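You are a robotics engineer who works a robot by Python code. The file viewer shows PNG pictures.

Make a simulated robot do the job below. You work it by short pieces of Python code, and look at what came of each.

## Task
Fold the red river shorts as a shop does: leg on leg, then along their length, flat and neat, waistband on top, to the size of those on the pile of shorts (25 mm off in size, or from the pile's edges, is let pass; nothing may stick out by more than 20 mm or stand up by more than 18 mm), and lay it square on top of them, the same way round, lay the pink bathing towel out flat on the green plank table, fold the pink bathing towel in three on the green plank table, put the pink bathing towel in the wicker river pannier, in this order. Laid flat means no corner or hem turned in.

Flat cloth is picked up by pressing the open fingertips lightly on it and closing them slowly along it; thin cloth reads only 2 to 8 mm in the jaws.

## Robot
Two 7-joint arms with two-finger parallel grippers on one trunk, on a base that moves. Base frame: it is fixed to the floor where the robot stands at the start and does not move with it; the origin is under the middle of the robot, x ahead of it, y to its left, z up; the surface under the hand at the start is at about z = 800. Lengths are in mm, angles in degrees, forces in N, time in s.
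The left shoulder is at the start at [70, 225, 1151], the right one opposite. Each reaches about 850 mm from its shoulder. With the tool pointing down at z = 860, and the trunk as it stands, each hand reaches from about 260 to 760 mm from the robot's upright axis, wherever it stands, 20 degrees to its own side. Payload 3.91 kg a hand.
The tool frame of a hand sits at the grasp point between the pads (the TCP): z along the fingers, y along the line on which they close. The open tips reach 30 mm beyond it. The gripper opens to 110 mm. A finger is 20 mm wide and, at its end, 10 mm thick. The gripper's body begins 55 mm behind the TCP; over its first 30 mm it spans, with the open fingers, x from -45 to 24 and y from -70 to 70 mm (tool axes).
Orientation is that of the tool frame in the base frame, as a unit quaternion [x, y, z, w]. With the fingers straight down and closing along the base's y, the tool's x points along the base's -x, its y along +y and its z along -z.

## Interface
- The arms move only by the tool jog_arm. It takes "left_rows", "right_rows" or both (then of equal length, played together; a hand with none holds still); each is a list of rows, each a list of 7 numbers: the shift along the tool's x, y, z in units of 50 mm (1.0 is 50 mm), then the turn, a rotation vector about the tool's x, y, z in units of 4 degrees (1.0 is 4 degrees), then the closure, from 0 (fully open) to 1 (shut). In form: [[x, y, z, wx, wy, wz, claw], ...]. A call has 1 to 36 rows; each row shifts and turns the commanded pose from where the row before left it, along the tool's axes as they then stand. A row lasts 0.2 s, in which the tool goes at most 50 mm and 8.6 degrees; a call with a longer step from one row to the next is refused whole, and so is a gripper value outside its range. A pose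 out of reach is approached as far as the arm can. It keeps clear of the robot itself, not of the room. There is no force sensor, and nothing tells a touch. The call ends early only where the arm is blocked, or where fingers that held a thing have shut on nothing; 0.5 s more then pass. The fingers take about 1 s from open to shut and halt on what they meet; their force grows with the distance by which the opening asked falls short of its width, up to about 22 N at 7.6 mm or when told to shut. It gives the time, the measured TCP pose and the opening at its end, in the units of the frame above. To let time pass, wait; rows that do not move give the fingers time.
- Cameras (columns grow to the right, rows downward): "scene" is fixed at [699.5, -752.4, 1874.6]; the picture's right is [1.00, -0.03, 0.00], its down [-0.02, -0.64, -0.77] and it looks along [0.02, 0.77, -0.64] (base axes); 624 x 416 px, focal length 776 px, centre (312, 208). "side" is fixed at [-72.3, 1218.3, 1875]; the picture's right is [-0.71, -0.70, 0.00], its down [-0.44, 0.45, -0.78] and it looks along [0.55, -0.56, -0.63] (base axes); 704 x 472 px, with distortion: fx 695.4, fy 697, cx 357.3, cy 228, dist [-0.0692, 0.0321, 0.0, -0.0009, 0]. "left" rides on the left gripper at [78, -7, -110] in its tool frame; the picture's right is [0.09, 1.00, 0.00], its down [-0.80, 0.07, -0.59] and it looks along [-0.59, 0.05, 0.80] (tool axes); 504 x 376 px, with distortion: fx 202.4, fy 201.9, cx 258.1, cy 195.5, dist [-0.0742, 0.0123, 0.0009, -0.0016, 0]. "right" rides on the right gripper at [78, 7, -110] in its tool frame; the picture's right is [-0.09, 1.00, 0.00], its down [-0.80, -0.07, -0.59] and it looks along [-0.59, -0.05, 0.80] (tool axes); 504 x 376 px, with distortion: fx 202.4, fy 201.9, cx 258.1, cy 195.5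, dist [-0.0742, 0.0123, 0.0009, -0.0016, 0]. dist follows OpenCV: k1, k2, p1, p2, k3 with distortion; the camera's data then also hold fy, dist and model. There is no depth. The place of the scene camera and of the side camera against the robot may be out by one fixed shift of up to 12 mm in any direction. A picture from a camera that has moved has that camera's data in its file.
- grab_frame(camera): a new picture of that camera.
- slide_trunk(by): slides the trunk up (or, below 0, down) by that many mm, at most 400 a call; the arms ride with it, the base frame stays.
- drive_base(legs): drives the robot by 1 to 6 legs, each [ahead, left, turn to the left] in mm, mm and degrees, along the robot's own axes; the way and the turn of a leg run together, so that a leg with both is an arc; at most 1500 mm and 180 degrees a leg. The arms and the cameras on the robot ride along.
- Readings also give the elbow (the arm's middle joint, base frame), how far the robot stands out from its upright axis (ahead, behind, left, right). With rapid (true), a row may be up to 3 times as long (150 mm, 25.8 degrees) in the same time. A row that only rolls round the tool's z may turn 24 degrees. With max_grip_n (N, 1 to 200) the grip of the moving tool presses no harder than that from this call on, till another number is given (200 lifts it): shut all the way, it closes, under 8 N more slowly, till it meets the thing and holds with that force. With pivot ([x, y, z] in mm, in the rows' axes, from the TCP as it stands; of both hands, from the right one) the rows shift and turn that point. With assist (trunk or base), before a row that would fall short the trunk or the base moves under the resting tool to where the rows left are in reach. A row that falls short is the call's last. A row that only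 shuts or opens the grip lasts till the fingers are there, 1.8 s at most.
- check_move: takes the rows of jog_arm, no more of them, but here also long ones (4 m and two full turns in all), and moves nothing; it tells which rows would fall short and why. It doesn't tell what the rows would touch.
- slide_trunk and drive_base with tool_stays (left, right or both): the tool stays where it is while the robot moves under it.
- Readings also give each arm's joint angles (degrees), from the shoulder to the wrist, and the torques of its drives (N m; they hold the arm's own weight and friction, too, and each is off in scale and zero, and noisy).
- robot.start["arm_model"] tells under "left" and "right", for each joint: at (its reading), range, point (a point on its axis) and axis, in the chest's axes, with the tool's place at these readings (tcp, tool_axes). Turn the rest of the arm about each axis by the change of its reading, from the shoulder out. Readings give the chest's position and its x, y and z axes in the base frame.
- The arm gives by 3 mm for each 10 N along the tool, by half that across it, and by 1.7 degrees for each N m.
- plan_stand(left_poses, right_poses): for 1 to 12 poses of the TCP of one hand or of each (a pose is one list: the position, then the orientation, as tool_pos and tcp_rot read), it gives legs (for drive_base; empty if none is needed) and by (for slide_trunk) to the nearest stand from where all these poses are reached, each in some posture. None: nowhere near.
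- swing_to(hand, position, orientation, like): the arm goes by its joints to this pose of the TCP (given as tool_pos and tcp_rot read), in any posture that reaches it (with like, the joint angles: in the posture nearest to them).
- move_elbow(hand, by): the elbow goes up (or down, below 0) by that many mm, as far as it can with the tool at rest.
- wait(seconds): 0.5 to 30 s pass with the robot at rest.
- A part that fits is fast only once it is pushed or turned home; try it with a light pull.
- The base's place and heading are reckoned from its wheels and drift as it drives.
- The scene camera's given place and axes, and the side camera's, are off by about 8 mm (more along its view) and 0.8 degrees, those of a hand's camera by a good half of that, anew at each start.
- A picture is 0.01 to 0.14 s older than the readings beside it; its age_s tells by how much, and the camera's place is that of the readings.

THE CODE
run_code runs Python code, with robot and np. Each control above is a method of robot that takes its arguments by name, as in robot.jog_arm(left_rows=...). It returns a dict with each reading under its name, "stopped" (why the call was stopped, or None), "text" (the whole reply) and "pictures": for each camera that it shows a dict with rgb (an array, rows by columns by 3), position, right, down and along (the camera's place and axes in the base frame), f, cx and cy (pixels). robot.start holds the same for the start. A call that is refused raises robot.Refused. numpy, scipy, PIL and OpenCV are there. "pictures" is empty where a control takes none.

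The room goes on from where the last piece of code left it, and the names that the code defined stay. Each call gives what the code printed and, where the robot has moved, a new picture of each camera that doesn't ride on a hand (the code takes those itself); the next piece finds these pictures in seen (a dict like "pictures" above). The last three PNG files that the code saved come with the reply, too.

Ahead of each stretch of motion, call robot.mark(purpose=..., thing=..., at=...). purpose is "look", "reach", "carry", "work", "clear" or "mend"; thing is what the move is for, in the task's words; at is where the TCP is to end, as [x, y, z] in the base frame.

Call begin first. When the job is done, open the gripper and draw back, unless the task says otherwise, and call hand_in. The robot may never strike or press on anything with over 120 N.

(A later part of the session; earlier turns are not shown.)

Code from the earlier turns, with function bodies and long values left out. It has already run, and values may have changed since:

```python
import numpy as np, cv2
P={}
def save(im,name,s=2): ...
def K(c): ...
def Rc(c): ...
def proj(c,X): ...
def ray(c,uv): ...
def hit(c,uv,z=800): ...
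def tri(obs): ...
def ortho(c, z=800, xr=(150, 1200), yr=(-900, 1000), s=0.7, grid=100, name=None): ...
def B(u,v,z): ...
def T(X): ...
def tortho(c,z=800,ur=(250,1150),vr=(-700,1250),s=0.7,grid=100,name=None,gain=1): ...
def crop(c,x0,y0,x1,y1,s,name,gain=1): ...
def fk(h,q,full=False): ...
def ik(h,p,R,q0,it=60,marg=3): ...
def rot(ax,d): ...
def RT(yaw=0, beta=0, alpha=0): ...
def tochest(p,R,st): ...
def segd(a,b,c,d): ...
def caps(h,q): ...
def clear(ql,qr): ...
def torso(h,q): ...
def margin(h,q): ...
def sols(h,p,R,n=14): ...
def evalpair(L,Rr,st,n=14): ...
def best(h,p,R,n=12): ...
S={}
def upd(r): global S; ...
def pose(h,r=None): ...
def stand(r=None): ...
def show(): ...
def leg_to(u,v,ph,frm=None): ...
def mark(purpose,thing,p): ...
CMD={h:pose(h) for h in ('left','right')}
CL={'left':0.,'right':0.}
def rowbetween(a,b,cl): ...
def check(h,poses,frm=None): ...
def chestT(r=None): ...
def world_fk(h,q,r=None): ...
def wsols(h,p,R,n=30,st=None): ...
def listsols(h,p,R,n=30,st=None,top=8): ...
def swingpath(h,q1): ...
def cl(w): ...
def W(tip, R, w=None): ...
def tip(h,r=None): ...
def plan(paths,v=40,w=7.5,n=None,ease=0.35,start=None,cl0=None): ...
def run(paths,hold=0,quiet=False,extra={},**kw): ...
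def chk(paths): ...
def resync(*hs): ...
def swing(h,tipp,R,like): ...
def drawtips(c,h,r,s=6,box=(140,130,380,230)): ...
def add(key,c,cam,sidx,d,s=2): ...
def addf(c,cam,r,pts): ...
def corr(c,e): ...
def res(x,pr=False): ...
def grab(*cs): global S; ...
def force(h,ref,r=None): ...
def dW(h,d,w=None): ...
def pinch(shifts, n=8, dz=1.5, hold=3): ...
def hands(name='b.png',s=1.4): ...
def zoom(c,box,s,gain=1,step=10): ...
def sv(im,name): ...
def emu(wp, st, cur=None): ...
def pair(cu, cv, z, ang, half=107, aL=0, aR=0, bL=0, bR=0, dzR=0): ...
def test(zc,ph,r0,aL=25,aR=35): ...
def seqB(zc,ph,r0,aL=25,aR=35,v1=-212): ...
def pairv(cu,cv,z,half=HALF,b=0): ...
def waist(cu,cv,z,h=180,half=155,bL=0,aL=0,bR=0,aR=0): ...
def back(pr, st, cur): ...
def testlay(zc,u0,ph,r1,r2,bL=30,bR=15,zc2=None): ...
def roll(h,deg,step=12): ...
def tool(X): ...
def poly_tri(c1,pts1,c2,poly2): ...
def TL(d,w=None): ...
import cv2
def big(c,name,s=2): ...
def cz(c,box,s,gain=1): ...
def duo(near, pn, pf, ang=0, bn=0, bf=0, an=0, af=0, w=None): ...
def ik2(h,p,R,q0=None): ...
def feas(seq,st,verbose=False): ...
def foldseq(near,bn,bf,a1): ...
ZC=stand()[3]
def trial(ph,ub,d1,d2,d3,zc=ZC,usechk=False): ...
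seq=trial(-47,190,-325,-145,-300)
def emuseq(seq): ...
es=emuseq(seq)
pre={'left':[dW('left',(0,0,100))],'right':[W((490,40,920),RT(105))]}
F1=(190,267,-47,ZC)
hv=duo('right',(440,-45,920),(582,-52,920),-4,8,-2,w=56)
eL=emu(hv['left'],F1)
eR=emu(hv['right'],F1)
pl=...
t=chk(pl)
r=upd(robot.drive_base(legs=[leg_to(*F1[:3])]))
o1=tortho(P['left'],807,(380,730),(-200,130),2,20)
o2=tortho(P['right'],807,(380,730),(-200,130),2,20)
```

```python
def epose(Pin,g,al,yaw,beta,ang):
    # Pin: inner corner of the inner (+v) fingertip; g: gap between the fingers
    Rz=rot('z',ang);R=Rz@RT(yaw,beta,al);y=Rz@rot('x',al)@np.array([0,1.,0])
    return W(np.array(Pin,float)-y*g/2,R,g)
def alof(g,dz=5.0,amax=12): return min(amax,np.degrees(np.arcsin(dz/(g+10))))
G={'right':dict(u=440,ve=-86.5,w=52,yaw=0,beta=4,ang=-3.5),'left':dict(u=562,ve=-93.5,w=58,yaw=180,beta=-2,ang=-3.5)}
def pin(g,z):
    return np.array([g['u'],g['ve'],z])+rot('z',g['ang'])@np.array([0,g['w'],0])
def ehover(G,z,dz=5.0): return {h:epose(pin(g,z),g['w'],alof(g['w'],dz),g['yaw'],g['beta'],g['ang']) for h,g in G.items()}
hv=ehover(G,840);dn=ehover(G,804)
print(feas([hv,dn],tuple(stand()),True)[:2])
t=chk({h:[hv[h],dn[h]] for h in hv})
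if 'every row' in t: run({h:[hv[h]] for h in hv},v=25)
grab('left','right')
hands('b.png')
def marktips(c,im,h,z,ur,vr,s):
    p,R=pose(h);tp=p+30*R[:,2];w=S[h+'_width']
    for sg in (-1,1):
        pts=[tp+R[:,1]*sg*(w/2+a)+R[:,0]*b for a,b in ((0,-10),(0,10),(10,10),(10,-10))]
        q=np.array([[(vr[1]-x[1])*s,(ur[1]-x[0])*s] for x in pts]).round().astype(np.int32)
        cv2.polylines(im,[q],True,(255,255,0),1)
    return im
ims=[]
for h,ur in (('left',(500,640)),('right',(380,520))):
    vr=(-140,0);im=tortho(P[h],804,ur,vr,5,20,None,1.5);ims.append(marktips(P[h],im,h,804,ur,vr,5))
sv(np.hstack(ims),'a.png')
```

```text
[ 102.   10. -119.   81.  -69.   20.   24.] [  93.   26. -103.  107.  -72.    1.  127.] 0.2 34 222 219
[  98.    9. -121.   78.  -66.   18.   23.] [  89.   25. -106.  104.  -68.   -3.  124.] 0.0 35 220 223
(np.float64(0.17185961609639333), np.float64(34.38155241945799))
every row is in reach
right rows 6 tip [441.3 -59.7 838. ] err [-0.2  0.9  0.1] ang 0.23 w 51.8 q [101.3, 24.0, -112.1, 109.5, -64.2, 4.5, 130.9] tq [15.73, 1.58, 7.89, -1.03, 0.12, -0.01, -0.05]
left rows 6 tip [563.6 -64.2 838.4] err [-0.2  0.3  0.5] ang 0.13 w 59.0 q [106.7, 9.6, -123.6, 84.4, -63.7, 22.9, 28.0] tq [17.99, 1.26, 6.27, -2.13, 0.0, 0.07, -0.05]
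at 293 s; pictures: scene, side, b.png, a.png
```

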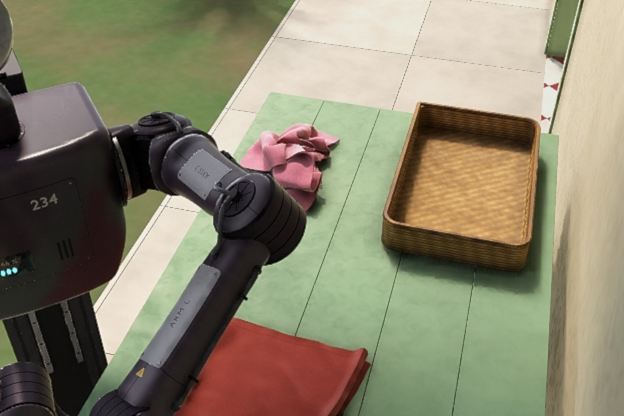

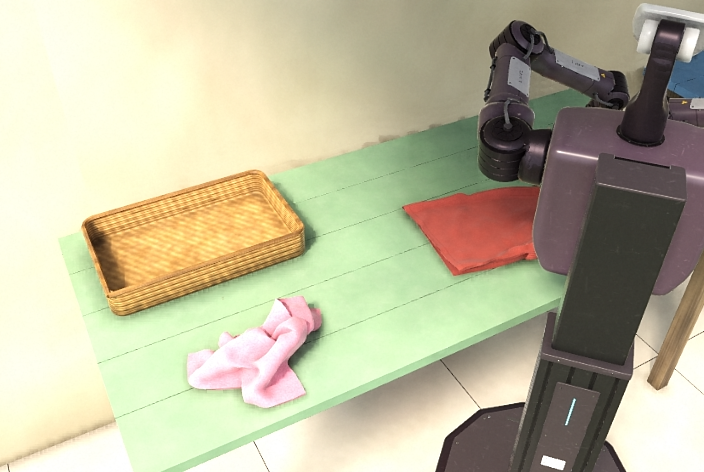

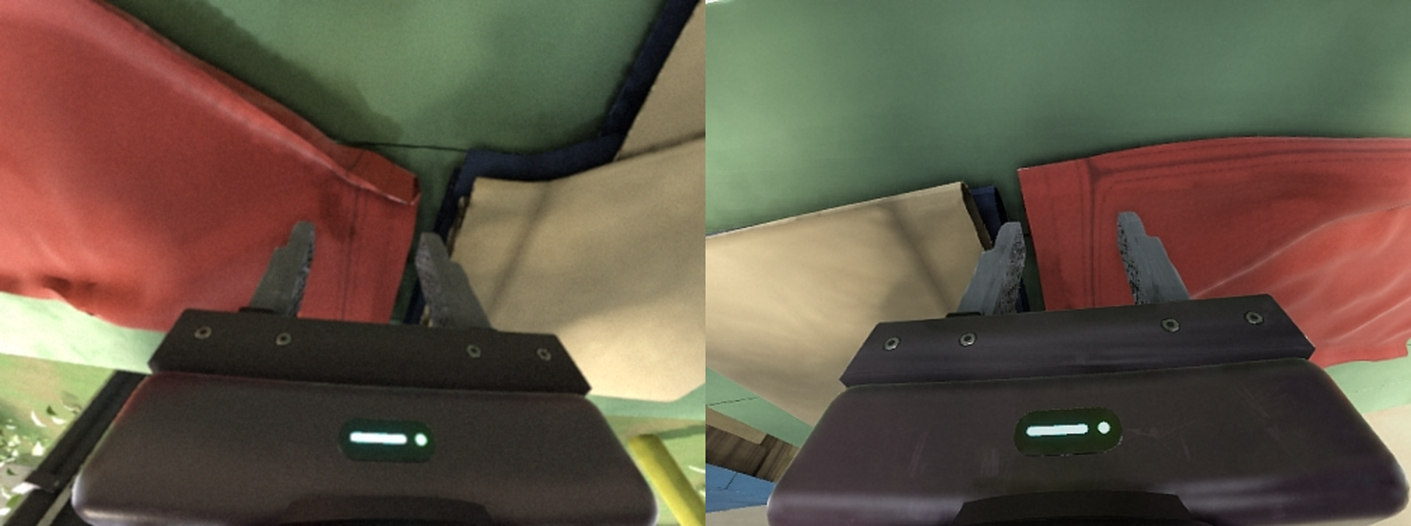

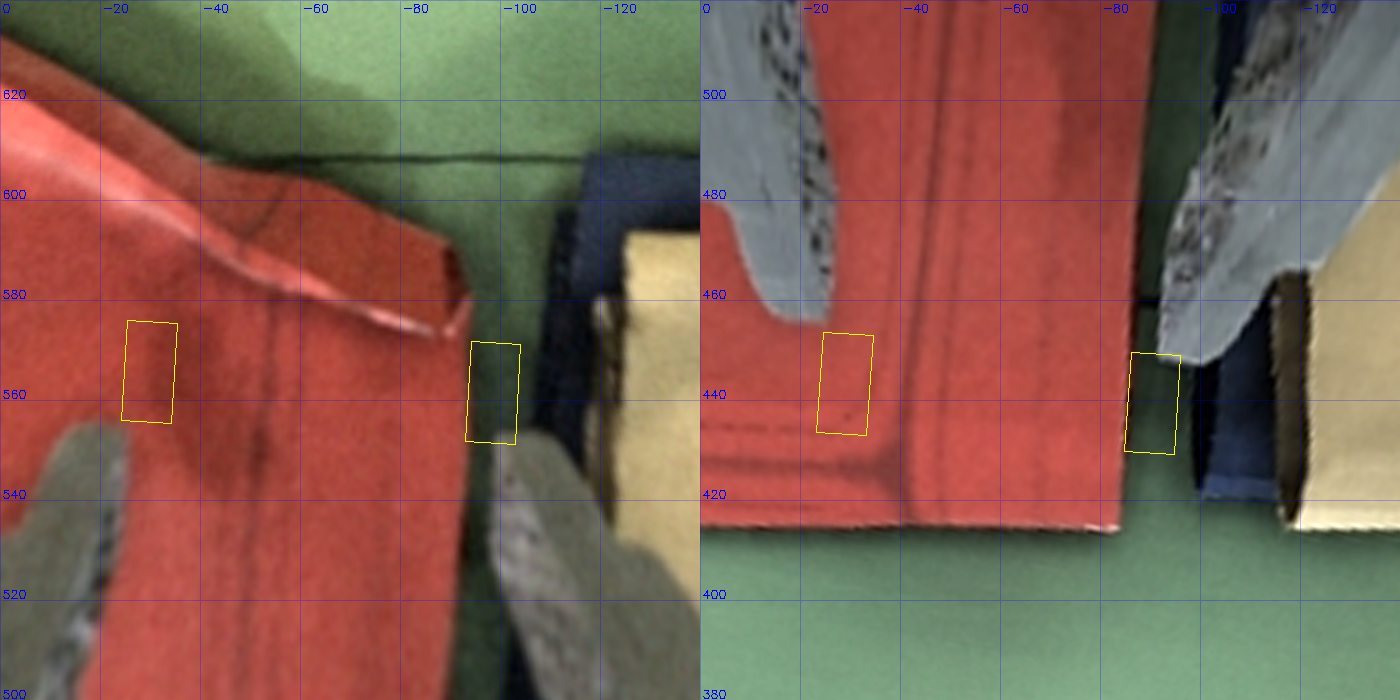

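```python
def epinch(G,zin=804,dz=5.0,n=10,gmin=9,hold=3,amax=12):
    rows={}
    for h,g in G.items():
        a=CMD[h];rr=[];c0=CL[h];P_=pin(g,g.get('zin',zin));d=g.get('dz',dz)
        for k in range(1,n+hold+1):
            gap=max(g.get('gmin',gmin),g['w']*(1-np.clip((k-1)/n,0,1)))
            b=epose(P_,gap,alof(gap,d,amax),g['yaw'],g['beta'],g['ang'])
            rr.append(rowbetween(a,b,c0+(1-c0)*min(1,k/n)));a=b
        rows[h+'_rows']=rr;CMD[h]=(a[0],a[1]);CL[h]=1.
    r=upd(robot.jog_arm(**rows))
    if r.get('stopped'): print(r['text'])
    for h in G: print(h,'tip',np.round(tip(h),1),'err',np.round(pose(h)[0]-CMD[h][0],1),'w',S[h+'_width'])
G['left'].update(w=68,ve=-93);G['right'].update(w=56,ve=-86.5)
ref=dict(S)
a_=ehover(G,822);b_=ehover(G,804)
run({h:[a_[h],b_[h]] for h in G},v=10,hold=1)
print(force('left',ref),force('right',ref))
grab('left','right');hands('a.png')
ok=all(abs(pose(h)[0][2]-CMD[h][0][2])<3.5 for h in G)
if ok:
    epinch(G)
    run({h:[dW(h,(1,12,40))] for h in G},v=12)
    grab('scene','side','left','right');hands('b.png')
```

```text
right rows 7 tip [441.6 -57.9 804.4] err [-0.1  0.6  2.5] ang 0.15 w 55.8 q [97.1, 22.5, -114.3, 106.8, -61.8, 0.8, 129.2] tq [13.86, 0.31, 5.94, -0.64, 0.48, -0.04, -0.04]
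left rows 7 tip [564.  -59.1 804.1] err [-0.2  0.   2.3] ang 0.36 w 68.0 q [103.3, 9.6, -126.0, 84.2, -59.7, 19.4, 28.6] tq [15.88, 1.01, 5.3, -1.24, 0.22, -0.07, 0.02]
[ 0.6 -0.2  4.7] [-1.  -1.3  6.7]
right tip [443.8 -35.2 805.3] err [ 0.5 -0.1  2.3] w 8.3
left tip [564.8 -30.  804.5] err [-1.  -0.4  1.4] w 13.1
right rows 6 tip [444.1 -22.3 843.5] err [-0.2  0.8  0.5] ang 0.25 w 7.4 q [98.8, 25.0, -109.3, 110.5, -61.8, 8.1, 131.8] tq [14.49, 1.0, 7.37, -0.38, -0.09, 0.33, -0.11]
left rows 6 tip [566.8 -17.3 843.5] err [0.  0.1 0.4] ang 0.26 w 13.0 q [108.2, 10.2, -125.3, 87.5, -69.0, 26.8, 27.2] tq [18.19, 1.23, 5.77, -2.37, -0.67, -0.27, 0.07]
at 300 s; pictures: scene, side, a.png, b.png
```

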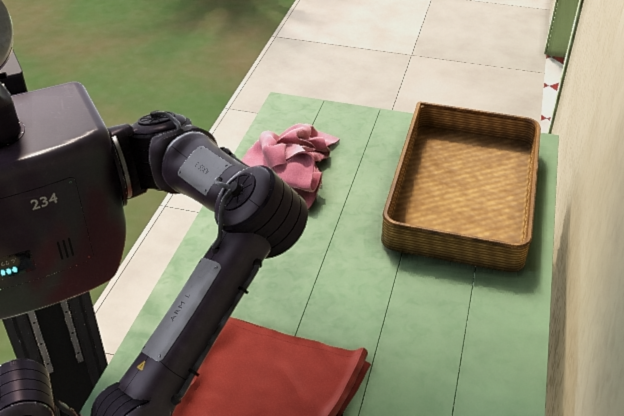

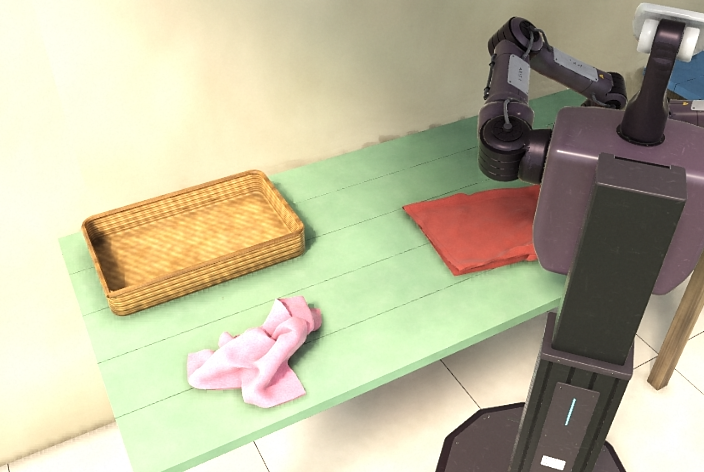

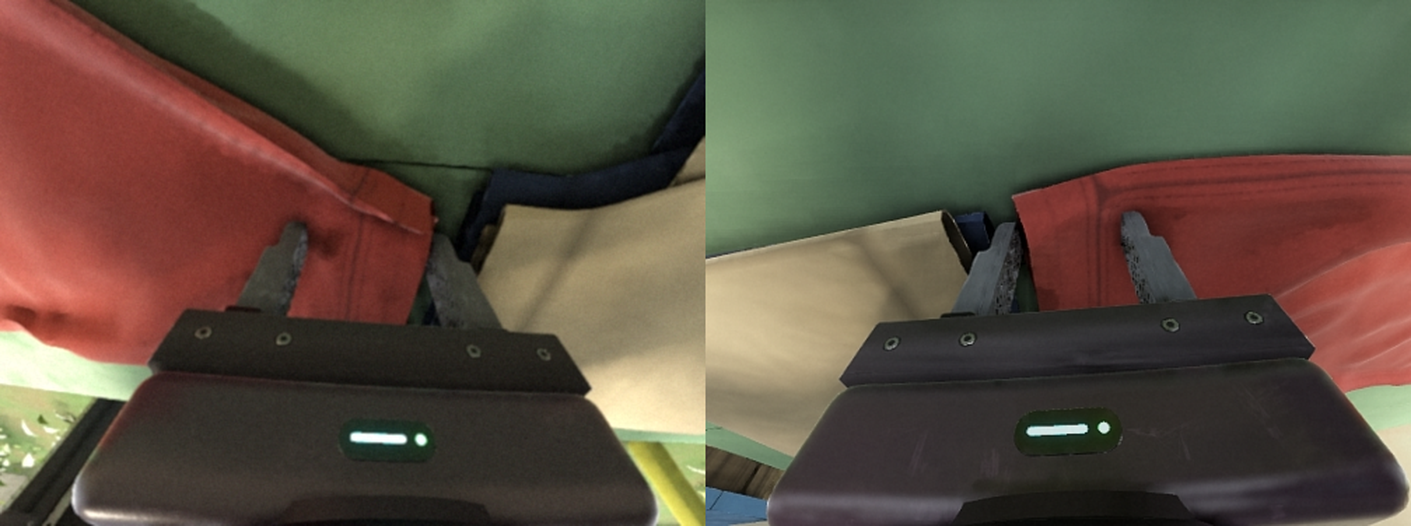

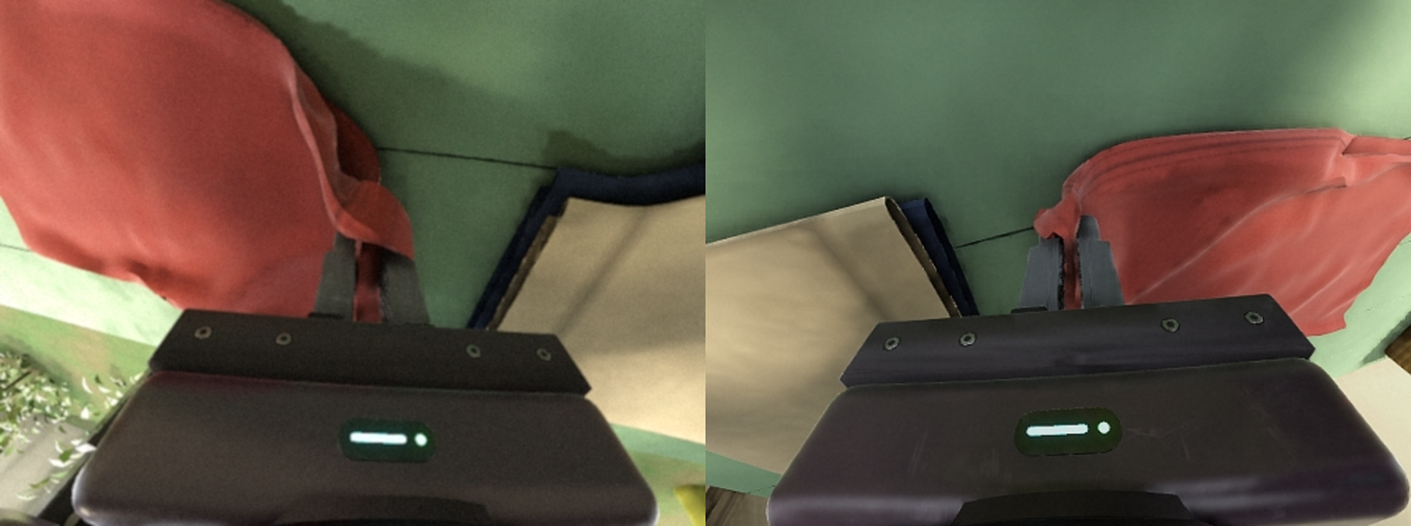

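```python
st=tuple(stand());F2=(200,572,-47,ZC)
a1=duo('right',(449,15,882),(571,15,880),-4,4,-2,6,6)
a2=duo('right',(456,55,905),(577,48,902),-5,4,-2,0,0)
b1=duo('right',(475,390,868),(595,366,866),-6,4,-2,-12,-12)
b2=duo('right',(483,407,822),(602,379,822),-6.5,4,-2,-20,-20)
c1=duo('right',(489,470,822),(608,445,822),-6.5,4,-2,-5,-5)
seq=[(st,a1),(st,a2),(F2,b1),(F2,b2),(F2,c1)]
print(feas(seq,None,True)[:2])
t=chk(emuseq(seq))
print([np.round(emu(a2[h],st,F2)[0]) for h in a2])
```

```text
[ 110.   24. -118.  100.  -72.   19.   27.] [ 96.  19. -98. 112. -75.   4. 141.] 0.2 38 229 170
[ 114.   36. -117.  113.  -71.   15.   27.] [101.   7. -96. 112. -80.   5. 153.] 0.2 42 219 131
[ 110.   50. -120.  122.  -59.    2.   20.] [ 105.  -12. -105.  105.  -80.    3.  164.] 0.0 44 212 96
[ 104.   60. -125.  124.  -47.   -8.    8.] [  99.  -19. -110.   99.  -80.   -4.  166.] 17.9 47 217 90
[ 109.   58. -127.  125.  -62.   -3.   13.] [  91.  -19. -103.   96.  -80.   -6.  164.] 0.8 44 211 78
(np.float64(17.855073387703875), np.float64(37.973060548106275))
right hand would fall short: row 4, 5 (row 4: the arm would meet the robot's body; short by 24.0 mm and 4.0 degrees; another posture of the arm reaches the last pose; with assist the robot looks for a place from which the rows are in reach)
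[array([463., 360., 936.]), array([588., 353., 933.])]
at 300 s; pictures: scene, side
```

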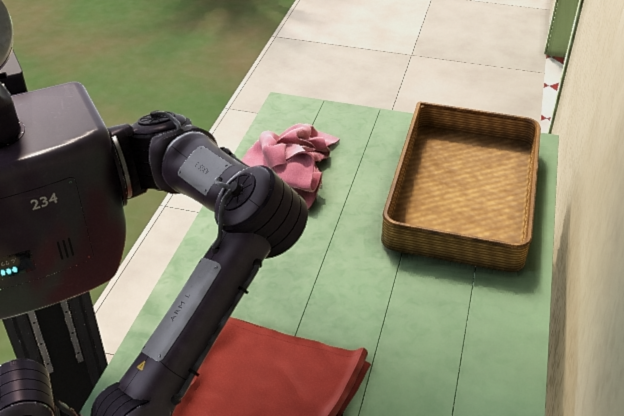

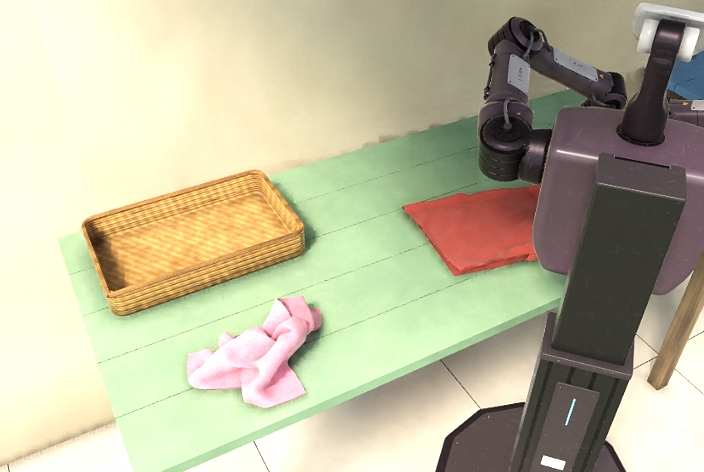

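```python
for v2,al in [(600,-12),(600,-6),(590,-8)]:
    F2=(200,v2,-47,ZC)
    a1=duo('right',(447,5,872),(570,7,870),-4,4,-2,8,8)
    a2=duo('right',(454,35,900),(575,28,897),-5,4,-2,3,3)
    b1=duo('right',(475,392,866),(595,366,864),-6,4,-2,al/2,al/2)
    b2=duo('right',(483,407,822),(602,379,822),-6.5,4,-2,al,al)
    c1=duo('right',(489,470,822),(608,445,822),-6.5,4,-2,0,0)
    d1=duo('right',(475,235,900),(680,215,900),-6,4,6,5,5)
    d2=duo('right',(475,235,803),(680,215,803),-6,4,6,10,10)
    seq=[(st,a1),(st,a2),(F2,b1),(F2,b2),(F2,c1),(F2,d1),(F2,d2)]
    print(v2,al,feas(seq,None)[:2])
    t=chk(emuseq(seq))
```

```text
600 -12 (np.float64(0.29672949502905943), np.float64(37.32334429873882))
every row is in reach
600 -6 (np.float64(0.2959017721119821), np.float64(37.32334429873882))
every row is in reach
590 -8 (np.float64(0.2988129510013413), np.float64(37.32334429873882))
every row is in reach
at 300 s; pictures: scene, side
```

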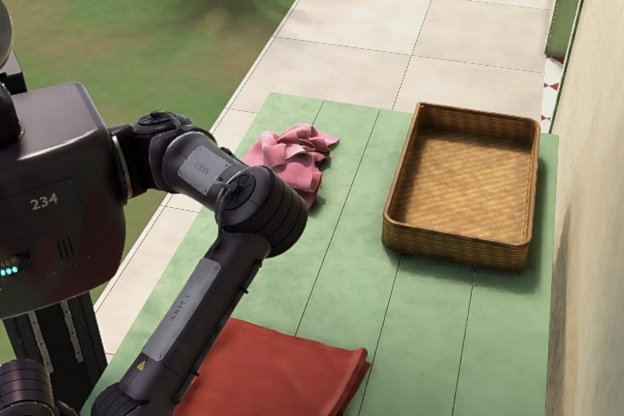

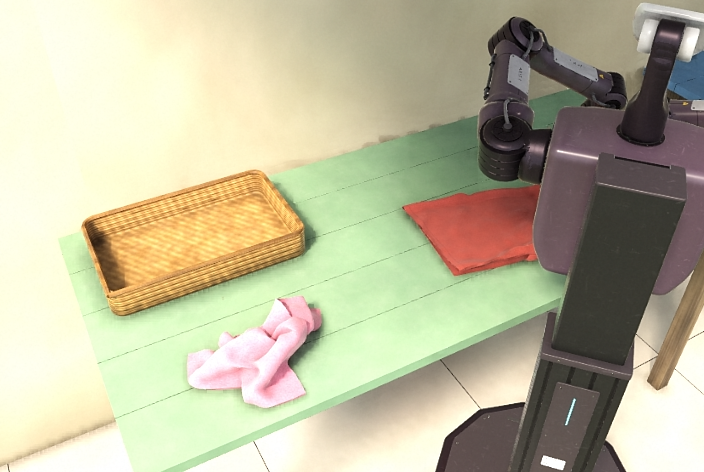

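```python
F2=(200,592,-47,ZC)
mark('work','red river shorts',(483,407,852))
run({h:[a1[h],a2[h]] for h in a1},v=18,w=3)
grab('left','right');hands('a.png')
r=upd(robot.drive_base(legs=[leg_to(*F2[:3])]));resync()
print(r.get('stopped'),stand(),tip('left'),tip('right'),S['left_width'],S['right_width'])
grab('scene','side','left','right')
hands('b.png')
sv(cz('scene',(130,216,430,416),4,1.3),'c.png')
```

```text
right rows 7 tip [453.6  35.4 899.6] err [-0.4  0.4 -0.4] ang 0.07 w 7.2 q [106.0, 11.9, -101.8, 114.8, -71.2, 8.4, 150.8] tq [13.71, 2.74, 7.41, -1.24, 0.09, 0.01, -0.08]
left rows 7 tip [574.8  28.3 897.4] err [-0.2  0.3  0.4] ang 0.16 w 12.8 q [118.2, 28.1, -122.4, 109.2, -66.5, 20.3, 30.1] tq [15.73, -0.41, 6.68, -2.1, -0.2, -0.13, 0.01]
None [ 206.17644418  586.85534322  -47.6        1180.9       ] [592.40563251 347.61168628 897.05428274] [471.45263491 354.69963102 899.91547037] 12.6 7.2
at 305 s; pictures: scene, side, a.png, b.png, c.png
```

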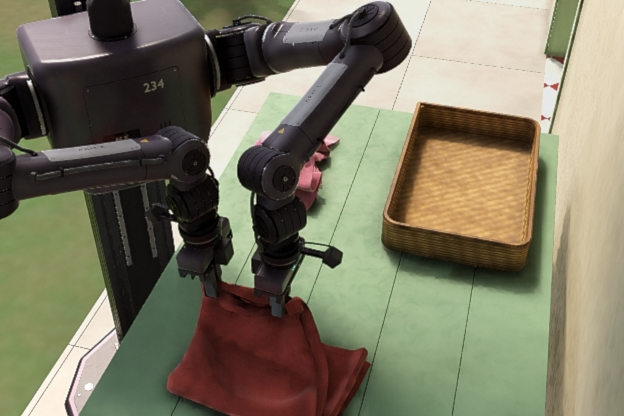

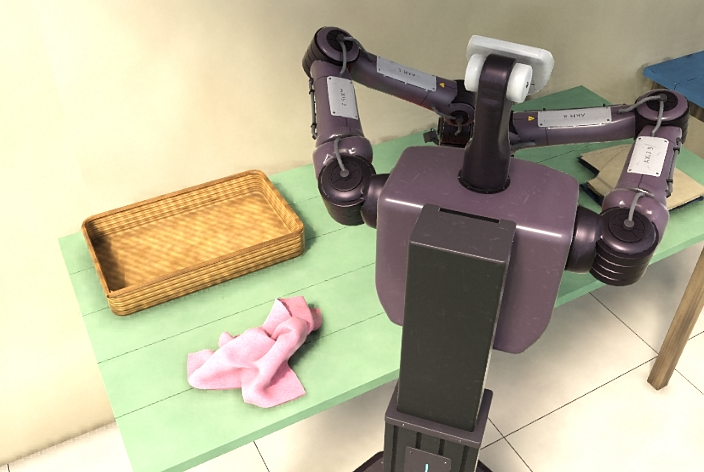

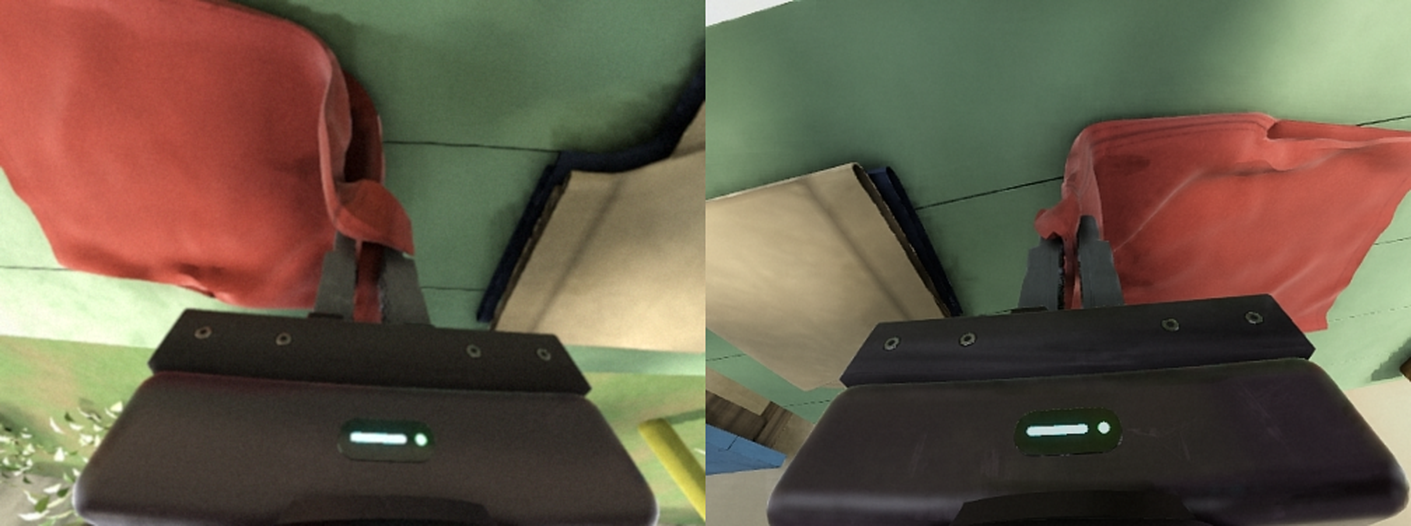

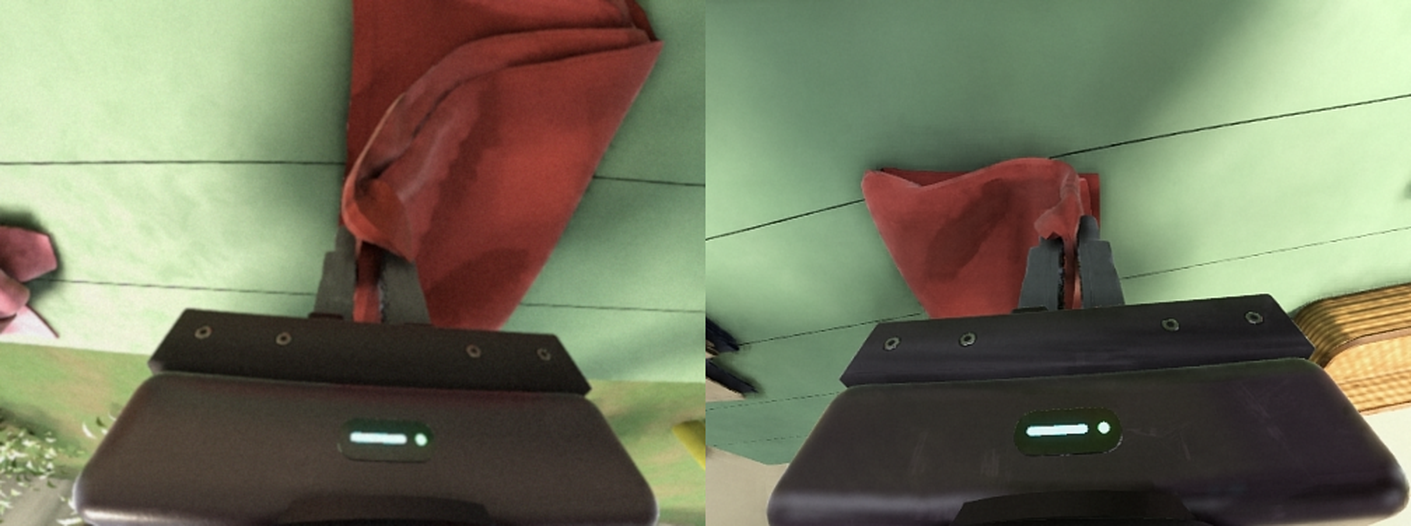

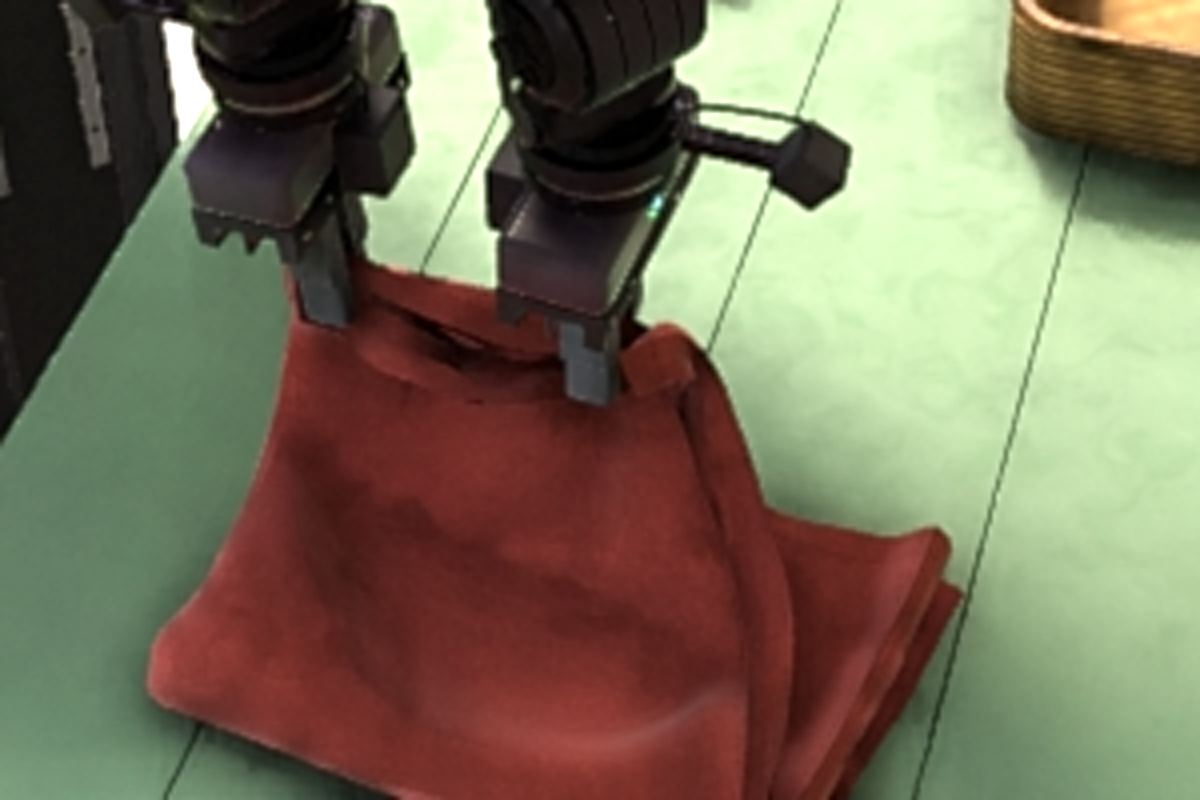

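```python
o1=tortho(P['left'],805,(380,830),(100,500),1.6,50,None,1.3)
o2=tortho(P['right'],805,(380,830),(100,500),1.6,50,None,1.3)
sv(np.hstack([o1,o2]),'a.png')
tortho(P['scene'],805,(380,830),(50,500),2,50,'b.png',1.3)
```

```text
at 305 s; pictures: a.png, b.png
```

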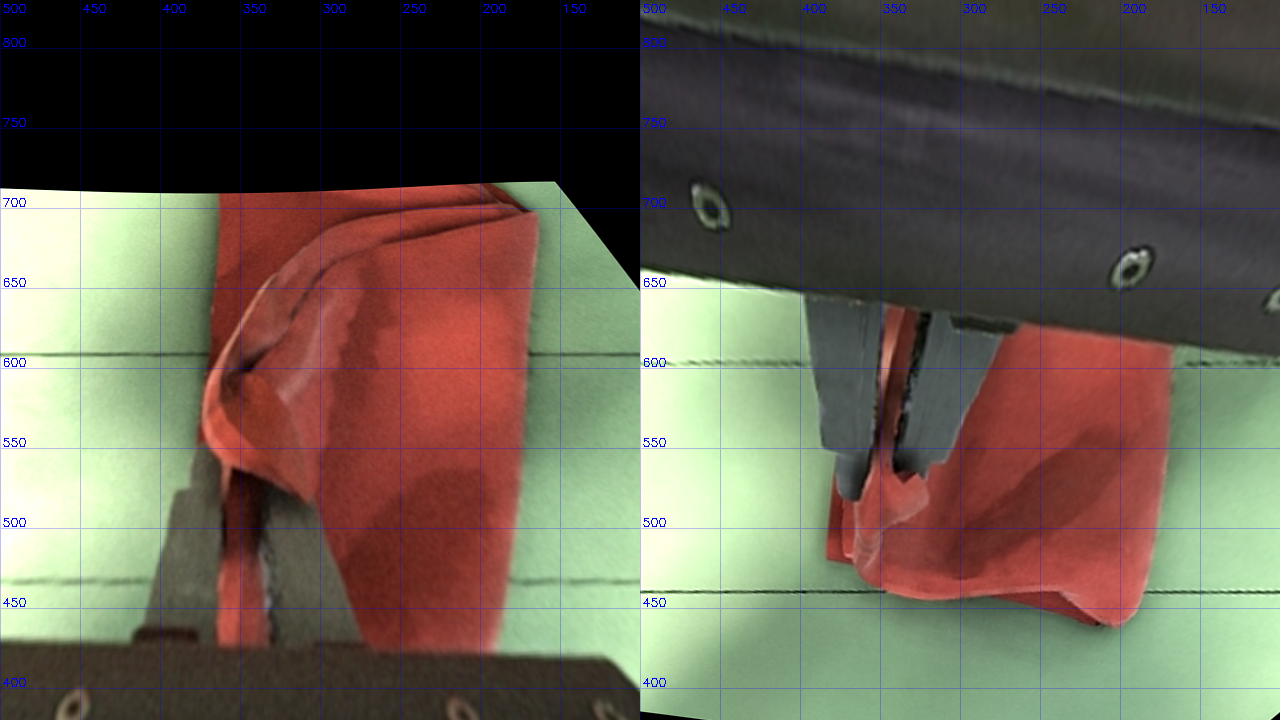

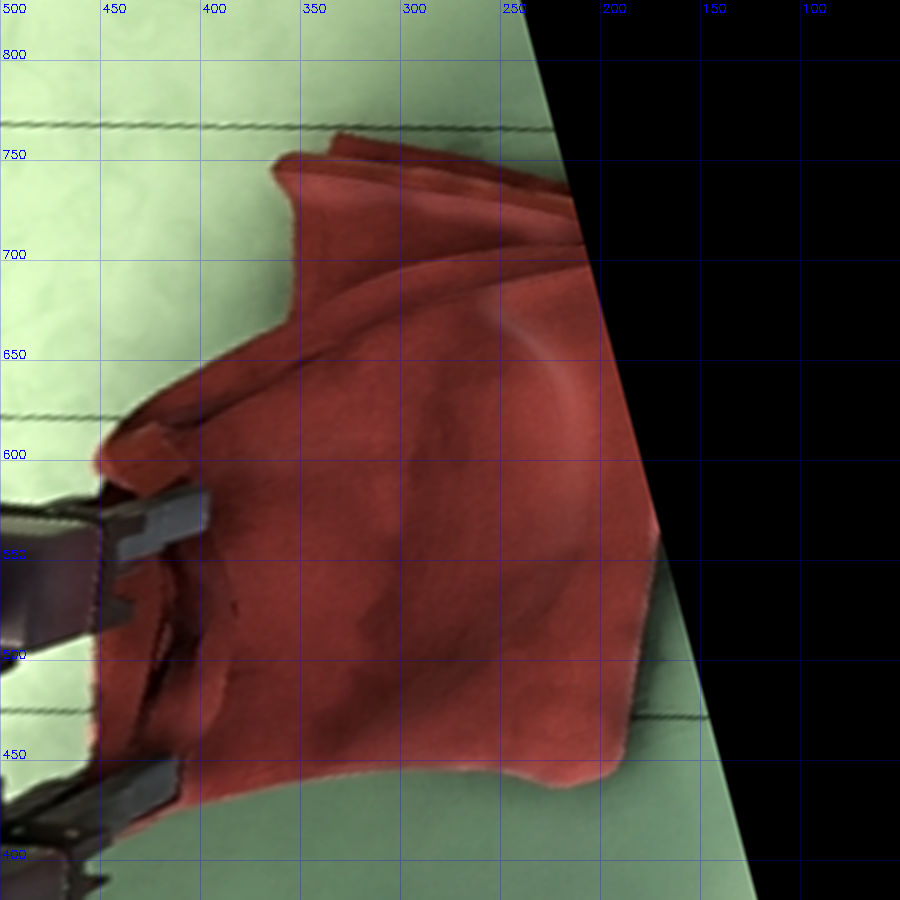

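```python
al=-10
b1=duo('right',(478,390,866),(597,366,864),-6,4,-2,al/2,al/2)
b2=duo('right',(483,408,823),(602,382,823),-6.5,4,-2,al,al)
pl={h:[b1[h],b2[h]] for h in b1}
if 'every row' in chk(pl): run(pl,v=14,w=3)
grab('scene','side','left','right')
hands('b.png')
o1=tortho(P['left'],808,(380,830),(100,500),1.6,50,None,1.3)
o2=tortho(P['right'],808,(380,830),(100,500),1.6,50,None,1.3)
sv(np.hstack([o1,o2]),'a.png')
sv(cz('scene',(130,216,430,416),4,1.3),'c.png')
```

```text
every row is in reach
right rows 10 tip [483.2 407.1 822.8] err [ 0.2 -0.8 -0.2] ang 0.17 w 7.4 q [103.3, -13.7, -111.4, 104.6, -72.0, 0.0, 165.8] tq [12.42, 3.54, 7.33, -0.6, -0.39, 0.02, -0.05]
left rows 10 tip [602.1 381.2 822.8] err [ 0.1 -0.9 -0.1] ang 0.4 w 12.6 q [107.2, 46.4, -124.5, 119.7, -55.5, -2.1, 20.3] tq [14.61, -0.45, 7.03, -0.03, 0.3, -0.26, 0.03]
at 307 s; pictures: scene, side, b.png, a.png, c.png
```

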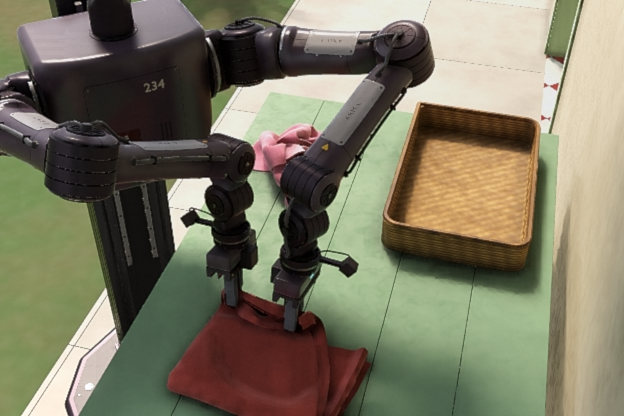

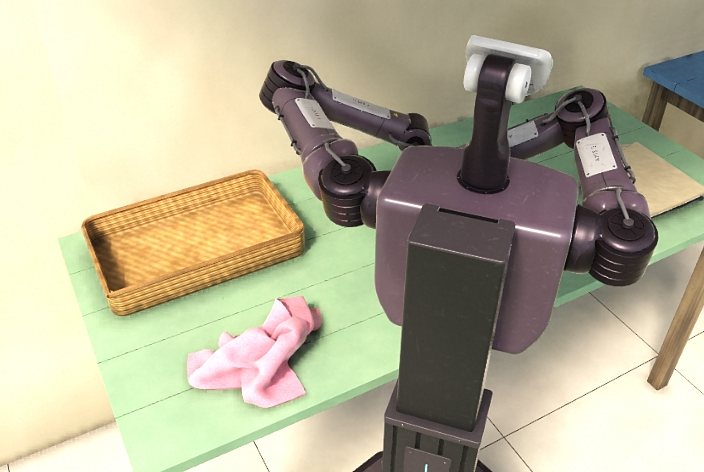

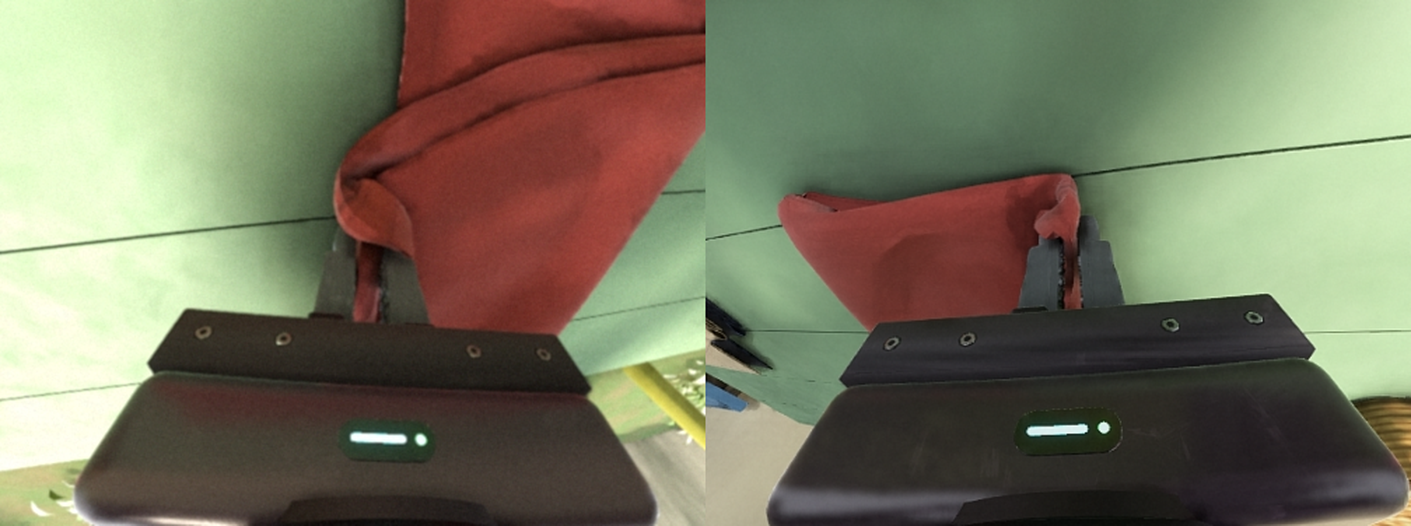

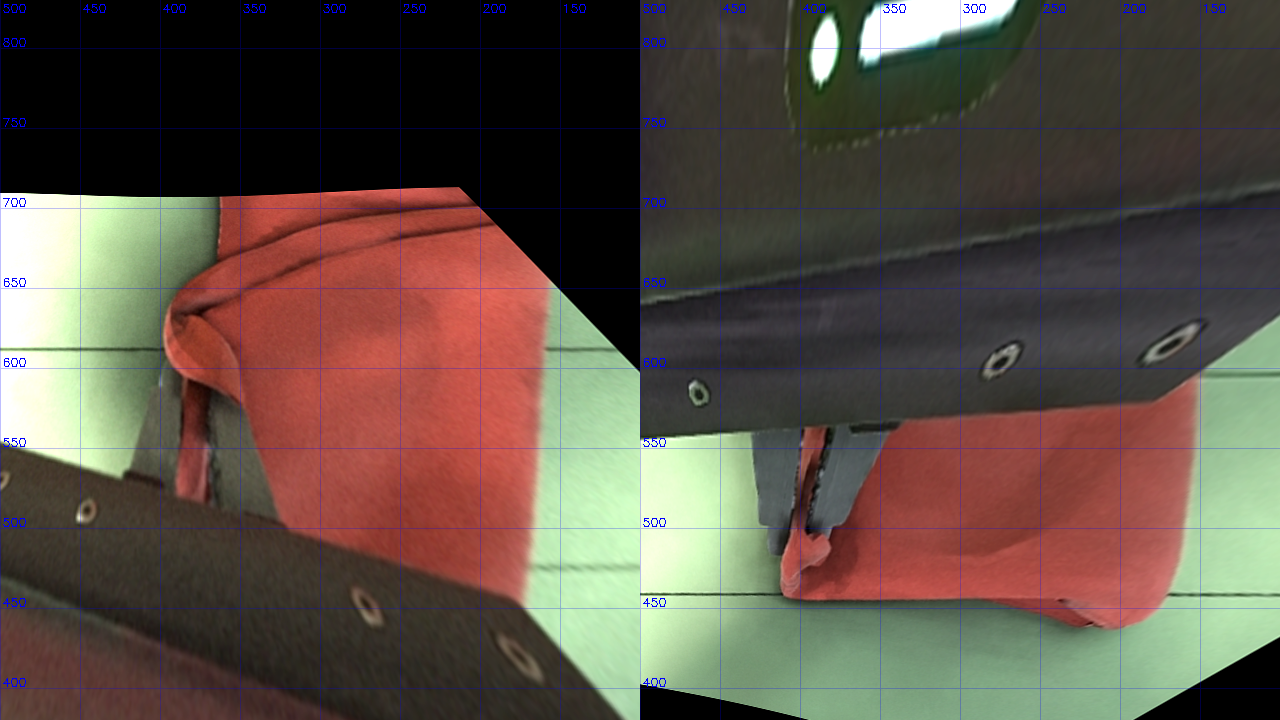

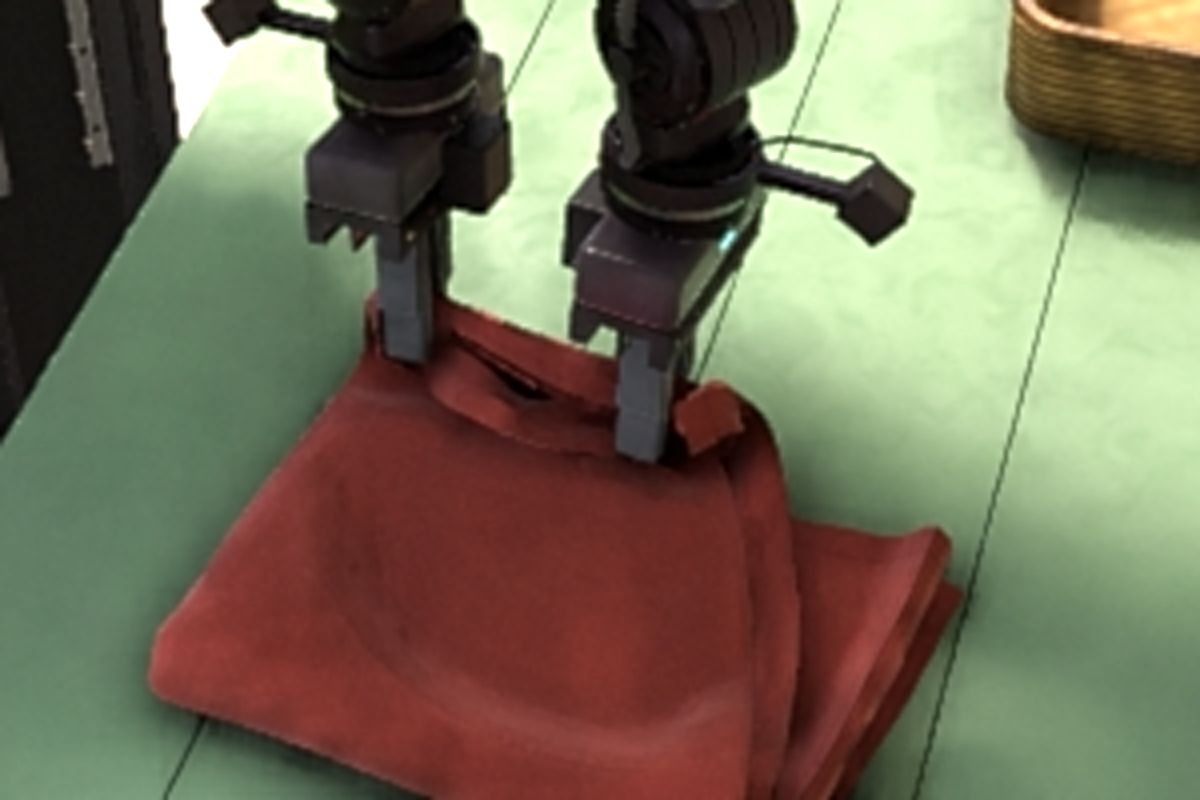

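```python
mark('clear','red river shorts',(485,420,852))
o=duo('right',(484,416,823),(604,392,823),-6.5,4,-2,-4,-4,w=80)
pl={h:[o[h]] for h in o}
if 'every row' in chk(pl): run(pl,n=5,hold=1)
grab('scene','side','left','right')
hands('b.png')
sv(cz('scene',(130,216,430,416),4,1.3),'c.png')
```

```text
every row is in reach
right rows 6 tip [484.2 415.4 823.2] err [ 0.2 -0.6  0.2] ang 0.15 w 79.7 q [101.8, -8.8, -110.3, 106.5, -68.1, -0.1, 163.1] tq [13.57, 3.43, 6.82, -0.92, -0.13, -0.14, 0.0]
left rows 6 tip [604.  391.7 822.5] err [ 0.1 -0.3 -0.5] ang 0.35 w 80.2 q [107.6, 42.8, -124.3, 117.4, -60.2, 1.9, 22.2] tq [14.89, -0.51, 6.7, 0.65, 0.13, -0.02, 0.02]
at 309 s; pictures: scene, side, b.png, c.png
```

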